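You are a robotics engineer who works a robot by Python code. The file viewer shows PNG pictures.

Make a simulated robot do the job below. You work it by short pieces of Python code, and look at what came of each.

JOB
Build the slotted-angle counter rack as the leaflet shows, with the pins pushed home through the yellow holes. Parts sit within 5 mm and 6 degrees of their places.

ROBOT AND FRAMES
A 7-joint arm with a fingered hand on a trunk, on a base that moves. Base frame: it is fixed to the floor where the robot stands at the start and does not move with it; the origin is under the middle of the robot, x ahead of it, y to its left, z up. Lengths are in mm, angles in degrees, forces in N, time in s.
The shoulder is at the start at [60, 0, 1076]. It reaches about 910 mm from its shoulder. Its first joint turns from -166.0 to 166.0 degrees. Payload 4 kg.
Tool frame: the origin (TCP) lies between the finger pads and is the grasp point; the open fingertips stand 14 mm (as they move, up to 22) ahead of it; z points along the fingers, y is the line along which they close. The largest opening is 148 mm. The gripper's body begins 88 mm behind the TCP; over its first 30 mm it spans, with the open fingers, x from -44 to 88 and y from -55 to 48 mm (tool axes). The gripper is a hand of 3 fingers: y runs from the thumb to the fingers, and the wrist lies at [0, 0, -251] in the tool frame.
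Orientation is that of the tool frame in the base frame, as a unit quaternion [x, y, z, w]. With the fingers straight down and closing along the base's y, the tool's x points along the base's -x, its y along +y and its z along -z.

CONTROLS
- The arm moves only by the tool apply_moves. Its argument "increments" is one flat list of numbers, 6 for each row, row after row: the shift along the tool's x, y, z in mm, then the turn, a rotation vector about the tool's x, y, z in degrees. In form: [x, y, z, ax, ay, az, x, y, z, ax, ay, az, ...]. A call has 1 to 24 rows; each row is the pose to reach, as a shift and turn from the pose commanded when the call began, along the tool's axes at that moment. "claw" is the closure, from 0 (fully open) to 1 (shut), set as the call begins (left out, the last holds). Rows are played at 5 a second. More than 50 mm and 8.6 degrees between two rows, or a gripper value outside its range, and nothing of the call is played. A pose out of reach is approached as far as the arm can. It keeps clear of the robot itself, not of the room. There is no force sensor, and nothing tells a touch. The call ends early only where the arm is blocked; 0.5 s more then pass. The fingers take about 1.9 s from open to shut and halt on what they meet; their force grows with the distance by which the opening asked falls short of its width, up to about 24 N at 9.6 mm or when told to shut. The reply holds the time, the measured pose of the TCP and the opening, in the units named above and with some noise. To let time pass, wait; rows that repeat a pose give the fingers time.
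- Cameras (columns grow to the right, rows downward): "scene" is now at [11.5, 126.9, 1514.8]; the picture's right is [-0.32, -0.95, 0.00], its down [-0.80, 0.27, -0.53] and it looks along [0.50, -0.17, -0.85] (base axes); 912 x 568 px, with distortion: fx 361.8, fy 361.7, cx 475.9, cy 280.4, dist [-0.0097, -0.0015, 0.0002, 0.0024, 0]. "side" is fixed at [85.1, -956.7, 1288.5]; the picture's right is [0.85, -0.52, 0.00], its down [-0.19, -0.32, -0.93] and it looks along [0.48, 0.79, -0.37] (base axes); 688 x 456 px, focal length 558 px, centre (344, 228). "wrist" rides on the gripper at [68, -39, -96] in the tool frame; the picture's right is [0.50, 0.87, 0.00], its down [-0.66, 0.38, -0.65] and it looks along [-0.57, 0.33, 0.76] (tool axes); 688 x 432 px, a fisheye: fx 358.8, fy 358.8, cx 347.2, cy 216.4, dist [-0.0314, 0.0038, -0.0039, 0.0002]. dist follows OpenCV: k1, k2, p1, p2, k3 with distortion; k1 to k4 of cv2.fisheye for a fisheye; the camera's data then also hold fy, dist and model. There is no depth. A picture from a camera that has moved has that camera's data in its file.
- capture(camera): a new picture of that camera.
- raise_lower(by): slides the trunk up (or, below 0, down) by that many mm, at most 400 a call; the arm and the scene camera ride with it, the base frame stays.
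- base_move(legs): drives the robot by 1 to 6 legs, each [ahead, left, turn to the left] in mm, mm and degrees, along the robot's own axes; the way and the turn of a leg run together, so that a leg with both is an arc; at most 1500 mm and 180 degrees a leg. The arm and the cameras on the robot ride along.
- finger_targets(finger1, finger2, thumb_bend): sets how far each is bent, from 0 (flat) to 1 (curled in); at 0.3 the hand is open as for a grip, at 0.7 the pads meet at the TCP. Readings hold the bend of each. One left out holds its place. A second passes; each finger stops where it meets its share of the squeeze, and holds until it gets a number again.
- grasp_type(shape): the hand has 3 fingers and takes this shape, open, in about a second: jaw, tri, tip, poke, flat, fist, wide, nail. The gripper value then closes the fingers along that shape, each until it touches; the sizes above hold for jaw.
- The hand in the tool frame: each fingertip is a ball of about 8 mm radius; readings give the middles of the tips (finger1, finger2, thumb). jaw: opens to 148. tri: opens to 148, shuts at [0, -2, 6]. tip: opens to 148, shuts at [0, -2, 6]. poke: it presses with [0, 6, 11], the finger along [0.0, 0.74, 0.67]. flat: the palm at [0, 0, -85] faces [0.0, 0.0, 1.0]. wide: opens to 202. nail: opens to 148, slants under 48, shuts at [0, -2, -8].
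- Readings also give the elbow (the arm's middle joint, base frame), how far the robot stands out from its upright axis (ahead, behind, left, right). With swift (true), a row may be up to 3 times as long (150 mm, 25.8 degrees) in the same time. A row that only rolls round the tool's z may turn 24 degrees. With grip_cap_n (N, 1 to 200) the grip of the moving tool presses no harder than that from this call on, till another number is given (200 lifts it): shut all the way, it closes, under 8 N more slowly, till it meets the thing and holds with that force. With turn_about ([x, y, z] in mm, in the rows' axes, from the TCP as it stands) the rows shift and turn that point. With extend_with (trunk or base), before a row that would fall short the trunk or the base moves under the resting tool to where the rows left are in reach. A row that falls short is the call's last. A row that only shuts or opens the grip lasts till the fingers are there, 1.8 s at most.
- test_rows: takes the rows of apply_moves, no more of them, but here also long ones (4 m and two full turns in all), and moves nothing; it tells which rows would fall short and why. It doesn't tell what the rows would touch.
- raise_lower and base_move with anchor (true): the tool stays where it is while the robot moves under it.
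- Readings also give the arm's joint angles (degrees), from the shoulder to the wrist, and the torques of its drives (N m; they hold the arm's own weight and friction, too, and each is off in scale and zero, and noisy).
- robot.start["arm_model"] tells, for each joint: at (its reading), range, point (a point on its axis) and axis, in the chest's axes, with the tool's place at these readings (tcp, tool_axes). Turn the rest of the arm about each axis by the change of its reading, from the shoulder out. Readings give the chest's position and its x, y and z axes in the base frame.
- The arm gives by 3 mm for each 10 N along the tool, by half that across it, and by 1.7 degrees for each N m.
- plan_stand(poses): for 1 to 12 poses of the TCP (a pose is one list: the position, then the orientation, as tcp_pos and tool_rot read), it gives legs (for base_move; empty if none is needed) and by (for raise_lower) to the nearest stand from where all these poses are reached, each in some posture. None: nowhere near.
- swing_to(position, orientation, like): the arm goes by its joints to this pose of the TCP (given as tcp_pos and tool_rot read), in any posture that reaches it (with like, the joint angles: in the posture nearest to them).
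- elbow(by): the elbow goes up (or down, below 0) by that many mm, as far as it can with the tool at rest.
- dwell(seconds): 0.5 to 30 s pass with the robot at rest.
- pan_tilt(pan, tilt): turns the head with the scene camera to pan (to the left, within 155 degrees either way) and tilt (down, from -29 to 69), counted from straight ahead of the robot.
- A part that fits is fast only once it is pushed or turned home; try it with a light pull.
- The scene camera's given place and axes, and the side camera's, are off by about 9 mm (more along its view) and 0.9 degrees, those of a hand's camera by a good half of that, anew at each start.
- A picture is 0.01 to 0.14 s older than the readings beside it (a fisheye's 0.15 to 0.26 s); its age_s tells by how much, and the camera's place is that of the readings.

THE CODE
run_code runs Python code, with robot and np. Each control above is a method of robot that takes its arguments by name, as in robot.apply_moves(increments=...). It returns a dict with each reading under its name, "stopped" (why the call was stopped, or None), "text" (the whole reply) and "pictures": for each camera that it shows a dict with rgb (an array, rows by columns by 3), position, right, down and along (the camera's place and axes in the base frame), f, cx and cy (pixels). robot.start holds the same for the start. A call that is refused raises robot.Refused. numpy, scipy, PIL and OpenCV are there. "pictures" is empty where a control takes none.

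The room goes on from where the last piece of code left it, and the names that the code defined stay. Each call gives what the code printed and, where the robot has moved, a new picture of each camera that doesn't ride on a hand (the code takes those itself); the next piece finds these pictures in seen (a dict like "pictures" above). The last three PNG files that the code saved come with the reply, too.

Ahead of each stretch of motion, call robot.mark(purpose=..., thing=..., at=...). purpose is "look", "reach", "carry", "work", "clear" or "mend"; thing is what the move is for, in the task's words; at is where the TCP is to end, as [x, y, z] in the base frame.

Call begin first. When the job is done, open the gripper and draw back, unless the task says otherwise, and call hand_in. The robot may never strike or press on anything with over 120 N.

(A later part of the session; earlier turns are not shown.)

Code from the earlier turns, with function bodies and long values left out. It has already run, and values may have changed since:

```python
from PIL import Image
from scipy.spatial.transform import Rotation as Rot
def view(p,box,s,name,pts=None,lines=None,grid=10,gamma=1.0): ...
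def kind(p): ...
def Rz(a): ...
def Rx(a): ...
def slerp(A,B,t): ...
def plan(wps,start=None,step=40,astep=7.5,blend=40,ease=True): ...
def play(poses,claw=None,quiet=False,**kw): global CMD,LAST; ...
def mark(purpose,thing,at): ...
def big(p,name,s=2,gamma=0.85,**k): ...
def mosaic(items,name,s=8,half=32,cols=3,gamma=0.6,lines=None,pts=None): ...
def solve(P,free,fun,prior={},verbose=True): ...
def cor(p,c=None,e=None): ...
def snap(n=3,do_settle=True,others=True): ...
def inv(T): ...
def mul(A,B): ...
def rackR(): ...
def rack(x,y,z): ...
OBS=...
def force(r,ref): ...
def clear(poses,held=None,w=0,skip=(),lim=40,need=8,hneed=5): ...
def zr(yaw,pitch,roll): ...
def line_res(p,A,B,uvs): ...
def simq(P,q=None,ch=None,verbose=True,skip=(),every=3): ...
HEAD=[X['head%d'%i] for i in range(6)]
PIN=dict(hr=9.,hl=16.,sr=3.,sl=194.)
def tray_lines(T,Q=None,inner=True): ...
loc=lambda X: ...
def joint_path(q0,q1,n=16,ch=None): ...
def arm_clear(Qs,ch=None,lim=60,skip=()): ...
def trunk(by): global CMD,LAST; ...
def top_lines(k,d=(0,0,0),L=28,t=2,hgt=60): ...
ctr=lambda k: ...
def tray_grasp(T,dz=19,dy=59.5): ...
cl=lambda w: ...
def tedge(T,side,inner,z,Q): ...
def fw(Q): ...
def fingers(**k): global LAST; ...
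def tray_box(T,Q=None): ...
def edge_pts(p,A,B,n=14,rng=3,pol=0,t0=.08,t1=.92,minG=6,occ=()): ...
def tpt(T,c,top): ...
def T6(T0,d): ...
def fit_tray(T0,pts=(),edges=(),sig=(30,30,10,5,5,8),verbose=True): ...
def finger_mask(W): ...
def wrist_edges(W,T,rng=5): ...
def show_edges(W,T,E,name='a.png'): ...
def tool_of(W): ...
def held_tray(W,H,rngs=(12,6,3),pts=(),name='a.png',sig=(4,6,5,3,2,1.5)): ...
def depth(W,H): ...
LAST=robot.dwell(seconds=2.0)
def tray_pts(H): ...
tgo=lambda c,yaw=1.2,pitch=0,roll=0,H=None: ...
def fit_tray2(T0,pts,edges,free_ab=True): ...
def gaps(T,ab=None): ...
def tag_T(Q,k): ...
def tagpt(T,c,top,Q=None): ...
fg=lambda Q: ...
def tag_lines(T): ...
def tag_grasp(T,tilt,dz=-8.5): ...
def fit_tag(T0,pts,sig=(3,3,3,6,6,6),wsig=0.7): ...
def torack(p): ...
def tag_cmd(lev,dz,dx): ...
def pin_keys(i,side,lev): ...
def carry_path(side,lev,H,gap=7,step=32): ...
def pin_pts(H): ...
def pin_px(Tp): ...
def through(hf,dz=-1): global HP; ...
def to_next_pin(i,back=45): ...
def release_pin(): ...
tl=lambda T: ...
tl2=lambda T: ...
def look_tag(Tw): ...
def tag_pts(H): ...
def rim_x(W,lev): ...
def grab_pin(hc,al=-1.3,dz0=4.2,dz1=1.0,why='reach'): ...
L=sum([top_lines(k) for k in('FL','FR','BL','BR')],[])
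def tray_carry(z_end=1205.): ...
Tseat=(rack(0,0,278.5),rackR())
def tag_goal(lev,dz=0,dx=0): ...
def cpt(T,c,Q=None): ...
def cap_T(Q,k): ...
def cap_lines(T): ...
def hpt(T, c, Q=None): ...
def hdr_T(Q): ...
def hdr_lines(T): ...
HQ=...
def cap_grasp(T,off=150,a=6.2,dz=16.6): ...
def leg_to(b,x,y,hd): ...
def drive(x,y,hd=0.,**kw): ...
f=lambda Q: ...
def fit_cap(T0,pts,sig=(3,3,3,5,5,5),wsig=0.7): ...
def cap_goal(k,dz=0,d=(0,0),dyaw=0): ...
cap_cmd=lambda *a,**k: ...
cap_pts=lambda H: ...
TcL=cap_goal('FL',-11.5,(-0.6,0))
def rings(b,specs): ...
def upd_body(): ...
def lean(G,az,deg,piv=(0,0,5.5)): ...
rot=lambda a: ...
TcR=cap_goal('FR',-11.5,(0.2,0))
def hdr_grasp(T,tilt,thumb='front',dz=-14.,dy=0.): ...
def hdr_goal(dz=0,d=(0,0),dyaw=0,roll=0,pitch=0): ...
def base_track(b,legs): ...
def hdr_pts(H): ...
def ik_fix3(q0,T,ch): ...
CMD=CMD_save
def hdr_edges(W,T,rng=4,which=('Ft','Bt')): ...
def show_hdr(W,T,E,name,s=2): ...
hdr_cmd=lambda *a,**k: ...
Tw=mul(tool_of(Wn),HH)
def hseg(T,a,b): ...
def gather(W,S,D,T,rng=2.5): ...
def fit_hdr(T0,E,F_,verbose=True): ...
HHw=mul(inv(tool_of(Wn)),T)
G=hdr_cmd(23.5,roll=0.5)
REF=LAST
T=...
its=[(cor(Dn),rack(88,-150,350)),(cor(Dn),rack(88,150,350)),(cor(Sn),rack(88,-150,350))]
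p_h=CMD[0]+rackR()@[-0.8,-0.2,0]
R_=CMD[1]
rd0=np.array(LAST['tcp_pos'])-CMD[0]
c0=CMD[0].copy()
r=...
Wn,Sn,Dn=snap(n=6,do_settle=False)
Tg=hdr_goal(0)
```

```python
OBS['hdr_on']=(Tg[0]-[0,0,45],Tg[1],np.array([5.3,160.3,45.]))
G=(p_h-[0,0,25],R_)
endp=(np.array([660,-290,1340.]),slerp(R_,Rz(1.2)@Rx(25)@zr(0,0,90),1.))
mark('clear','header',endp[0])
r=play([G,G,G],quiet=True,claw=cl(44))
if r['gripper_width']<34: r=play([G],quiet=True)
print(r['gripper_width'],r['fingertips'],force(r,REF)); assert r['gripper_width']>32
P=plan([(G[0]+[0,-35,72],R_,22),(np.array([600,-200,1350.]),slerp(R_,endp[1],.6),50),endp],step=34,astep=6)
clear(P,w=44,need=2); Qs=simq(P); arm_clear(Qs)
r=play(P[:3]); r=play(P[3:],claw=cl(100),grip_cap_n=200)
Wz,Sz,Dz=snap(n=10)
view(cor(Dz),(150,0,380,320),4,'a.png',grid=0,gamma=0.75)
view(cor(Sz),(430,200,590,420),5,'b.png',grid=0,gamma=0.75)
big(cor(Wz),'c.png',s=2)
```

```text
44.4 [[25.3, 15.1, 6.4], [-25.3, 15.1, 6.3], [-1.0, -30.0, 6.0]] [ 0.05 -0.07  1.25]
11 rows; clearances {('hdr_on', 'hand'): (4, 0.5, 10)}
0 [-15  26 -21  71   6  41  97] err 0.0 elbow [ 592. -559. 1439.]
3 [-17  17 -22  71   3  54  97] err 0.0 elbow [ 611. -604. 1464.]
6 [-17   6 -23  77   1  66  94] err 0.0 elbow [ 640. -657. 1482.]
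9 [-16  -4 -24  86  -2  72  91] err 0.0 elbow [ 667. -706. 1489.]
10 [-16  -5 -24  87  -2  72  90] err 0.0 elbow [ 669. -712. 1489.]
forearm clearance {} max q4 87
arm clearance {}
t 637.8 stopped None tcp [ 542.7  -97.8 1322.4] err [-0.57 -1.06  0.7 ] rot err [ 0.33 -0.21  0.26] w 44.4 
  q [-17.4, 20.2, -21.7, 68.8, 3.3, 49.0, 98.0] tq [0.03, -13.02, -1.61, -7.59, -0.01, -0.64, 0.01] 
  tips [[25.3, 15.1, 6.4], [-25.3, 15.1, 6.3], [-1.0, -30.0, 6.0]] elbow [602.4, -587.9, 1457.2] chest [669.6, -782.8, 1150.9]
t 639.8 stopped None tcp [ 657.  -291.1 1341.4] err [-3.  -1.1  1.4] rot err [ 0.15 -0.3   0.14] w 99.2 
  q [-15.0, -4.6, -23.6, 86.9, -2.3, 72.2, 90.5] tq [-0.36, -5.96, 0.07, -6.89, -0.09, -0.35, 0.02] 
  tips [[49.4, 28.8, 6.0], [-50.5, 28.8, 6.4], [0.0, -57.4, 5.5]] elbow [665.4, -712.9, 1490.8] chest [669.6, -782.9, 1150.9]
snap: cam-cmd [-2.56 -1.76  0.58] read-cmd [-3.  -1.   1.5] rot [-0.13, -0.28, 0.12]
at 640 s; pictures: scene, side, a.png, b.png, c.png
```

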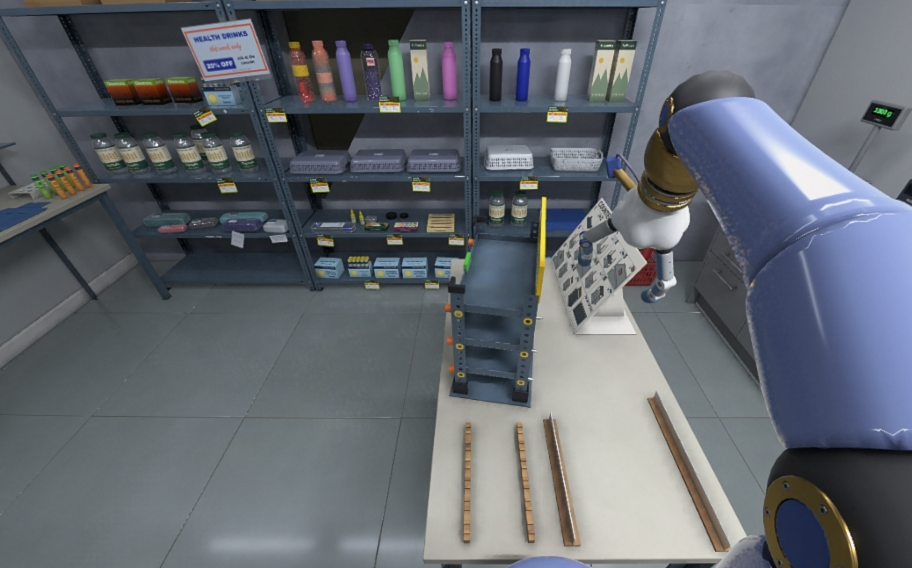

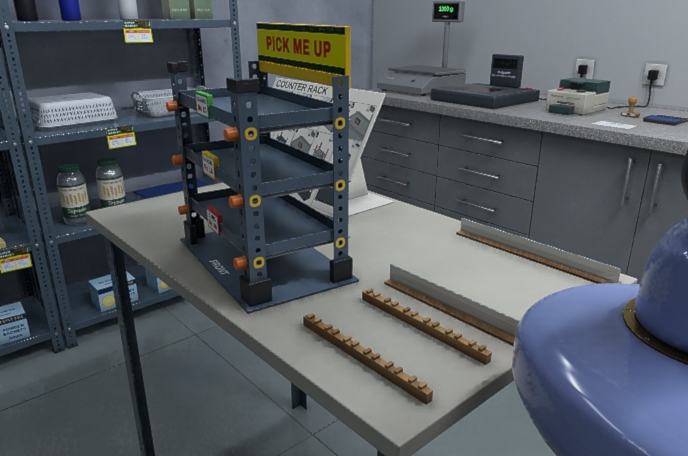

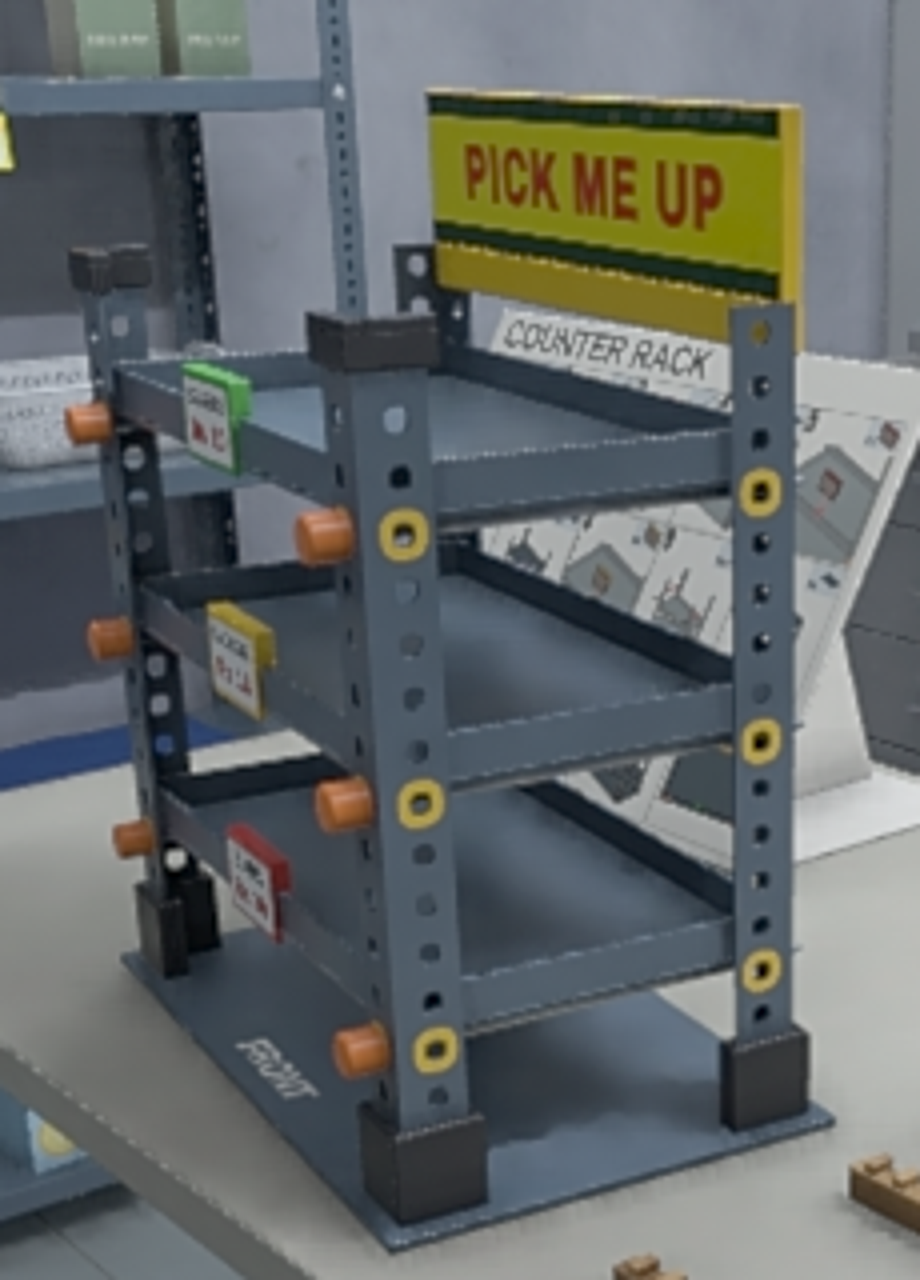

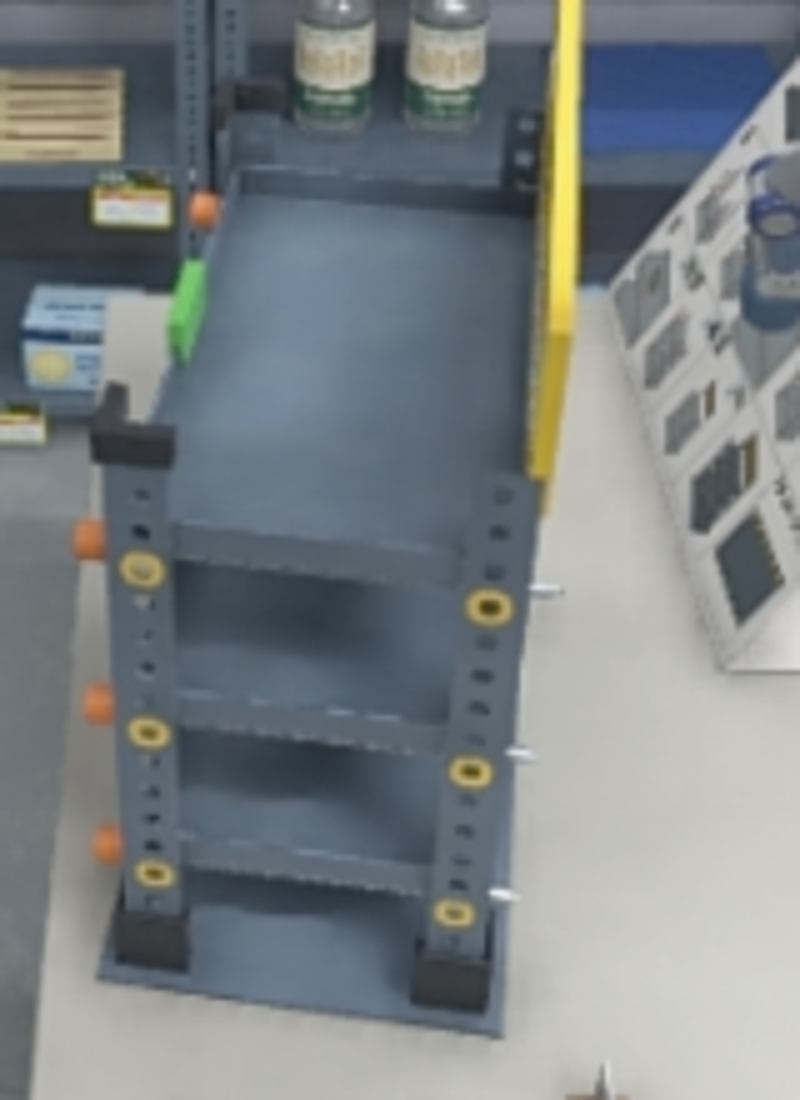

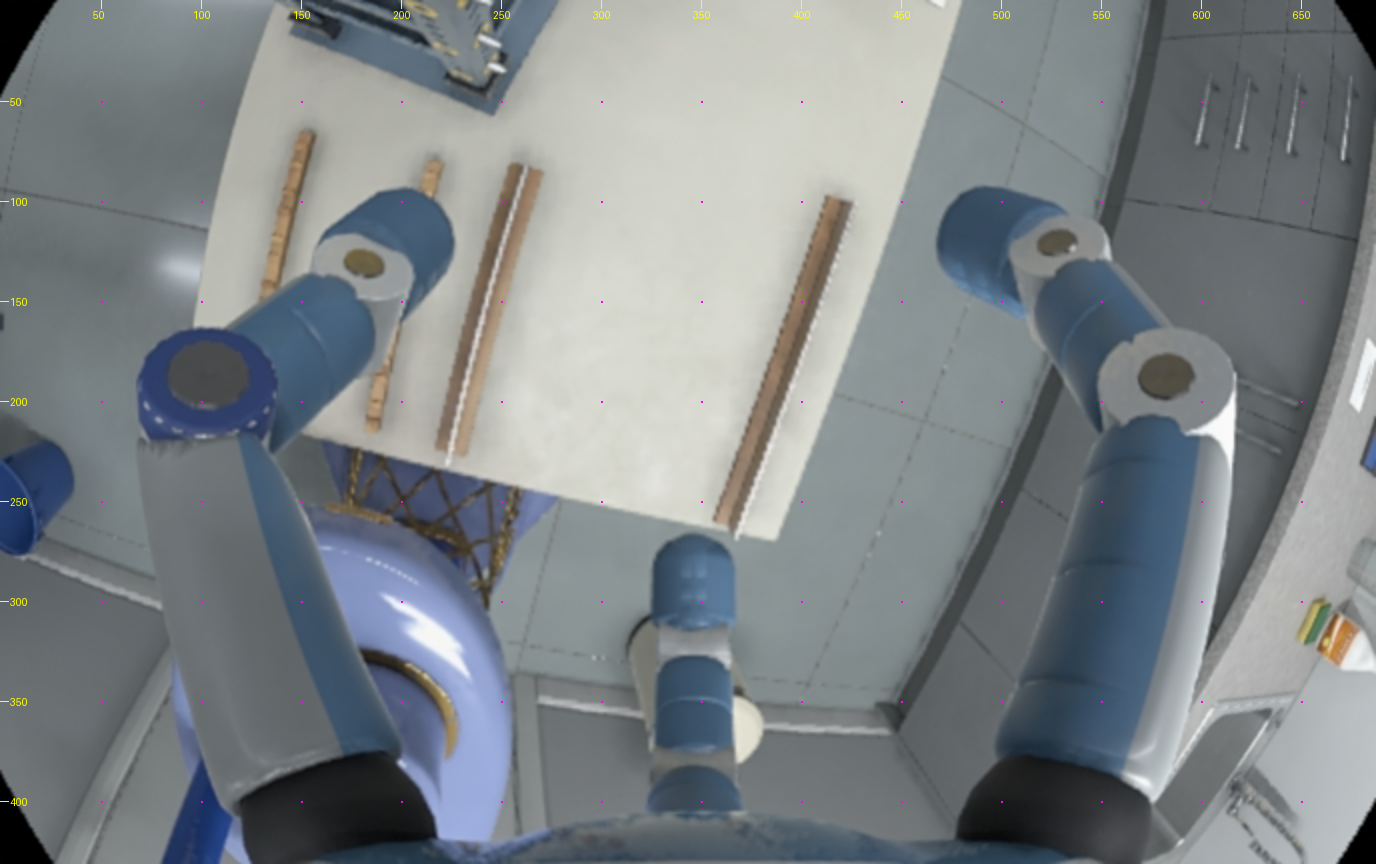

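```python
def tag_goal(lev,dz=0,dx=0): return (rack(-84.8+dx,0,78.5+100*lev+21.6+14+dz),rackR())
ln=hdr_lines(Tg)+cap_lines(TcL)+cap_lines(TcR)+sum([tag_lines(tag_goal(k)) for k in range(3)],[])
print(HEAD,PIN)
items=[(cor(Dz),rack(-98,s_*144,75+100*k)) for s_ in(1,-1) for k in range(3)]
cir=[]
for s_ in(1,-1):
    for k in range(3):
        for x in(-90.3,-106):
            A=[rack(x,s_*144+8*np.cos(t),75+100*k+8*np.sin(t)) for t in np.linspace(0,2*np.pi,13)]; cir+=list(zip(A,A[1:]))
mosaic(items,'a.png',s=12,half=15,cols=3,gamma=0.7,lines=cir)
view(cor(Dz),(155,10,365,245),5.5,'b.png',grid=0,gamma=0.75,lines=ln)
D0=robot.start['pictures']['side']['rgb']; I=Image.new('RGB',(1200,660))
for i,im in enumerate((D0,Dz['rgb'])): I.paste(Image.fromarray(im).crop((250,40,450,260)).resize((600,660),Image.BICUBIC),(600*i,0))
I.save('c.png')
E=[]
for p,a,b,n,t0,t1,rg in [(Dz,'FLt','FLb',10,.2,.8,2.5),(Dz,'FLs','FRs',20,.25,.8,2.5),(Dz,'FRt','FRb',10,.2,.8,1.8),(Dz,'BRt','BRb',10,.1,.9,2.5),(Sz,'FRt','FRb',10,.1,.9,1.8),(Sz,'BRt','BRb',10,.1,.9,1.8),(Sz,'BLt','BRt',10,.1,.9,1.8),(Dz,'FLt','FRt',14,.1,.9,2)]:
    uv=edge_pts(cor(p),*hseg(Tg,a,b),n=n,rng=rg,t0=t0,t1=t1,minG=5)
    if len(uv): E.append((p,a,b,uv))
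F_=[f_ for f_ in gather(Wz,Sz,Dz,Tg)[1] if kind(f_[0])!='wrist']
Tfin=fit_hdr(Tg,E,F_,verbose=False); print('header top offset',torack(Tfin[0])-torack(Tg[0]))
```

```text
[array([ 373.53, -332.53,  869.55]), array([ 382.89, -371.99,  869.6 ]), array([ 387.81, -410.01,  869.36]), array([ 395.02, -450.39,  870.19]), array([ 402.58, -490.87,  869.78]), array([ 410.44, -529.59,  869.19])] {'hr': 8.9, 'hl': 15.5, 'sr': 3.4, 'sl': 194.5}
  yaw,pitch,roll [-0.01, 0.21, -0.39]
  slot mouth L [ -1.26  -2.88 -21.7 ]
  slot mouth R [ -1.32  -2.87 -19.74]
header top offset [-0.96 -2.27 -0.72]
at 640 s; pictures: a.png, b.png, c.png
```

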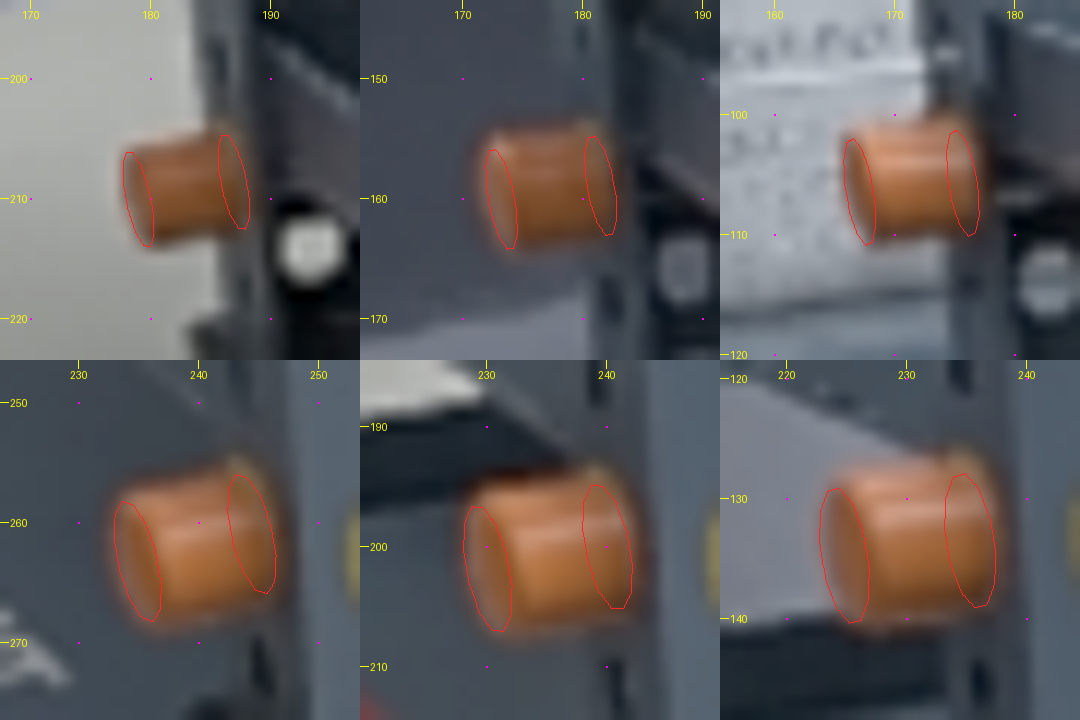

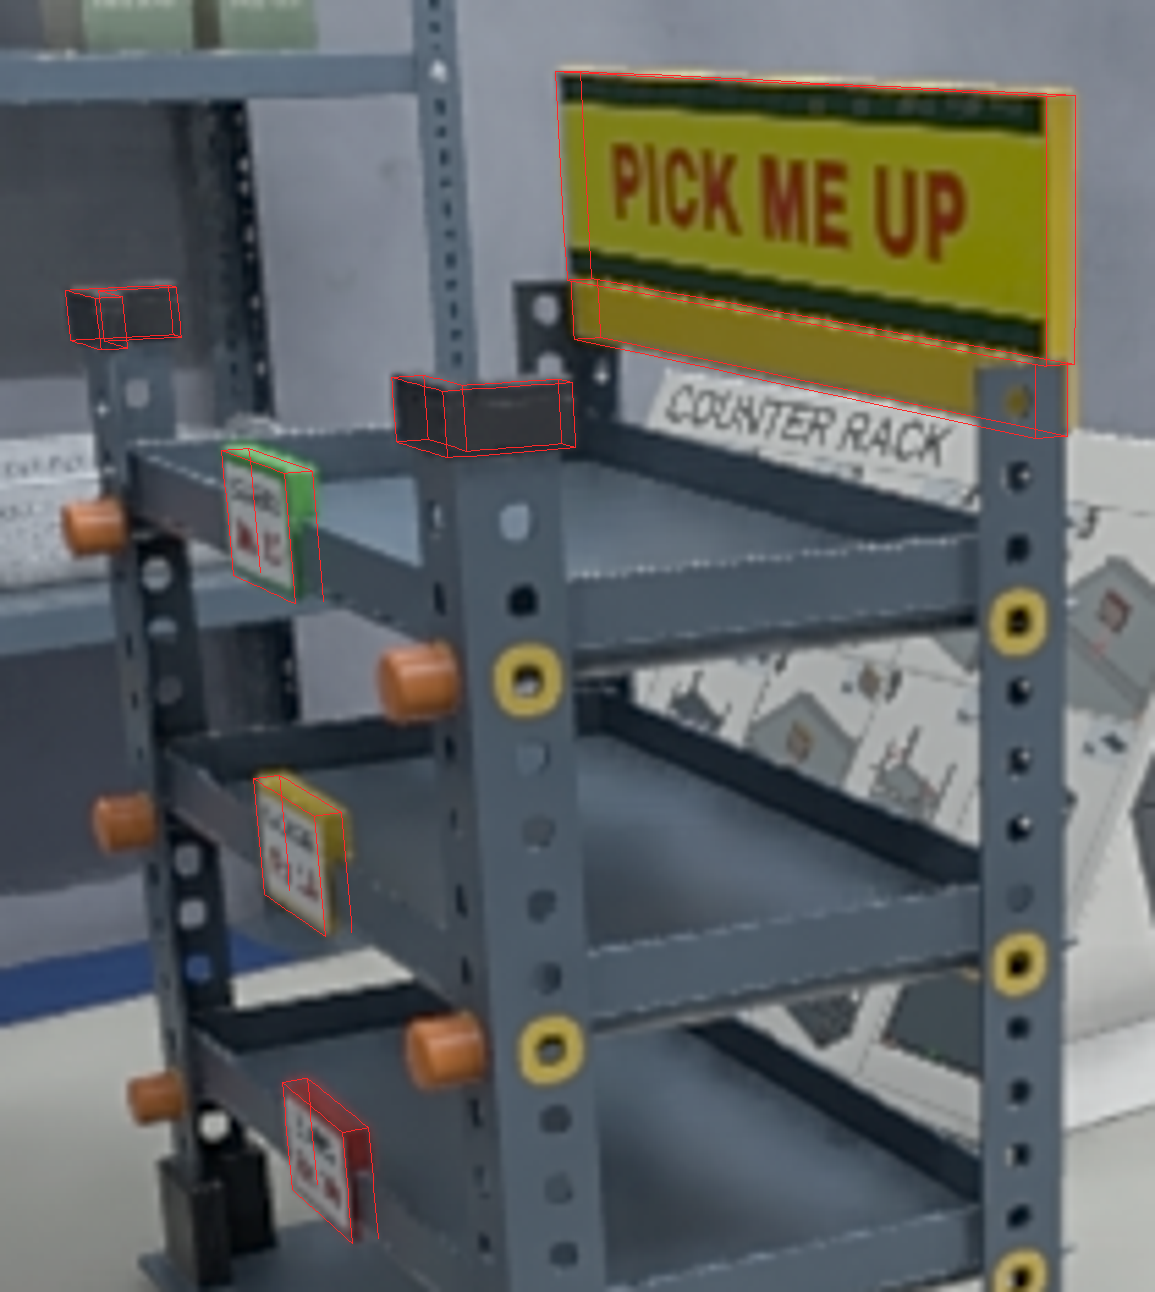

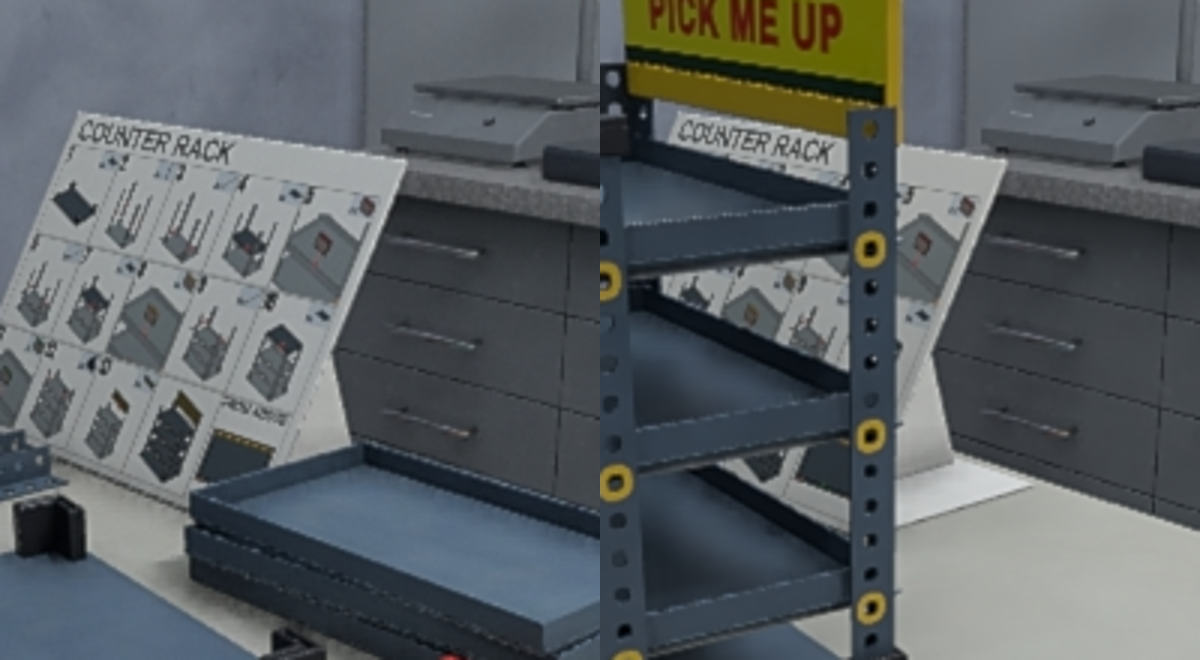

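Request:
hand_in()

```text
Handed in.
```

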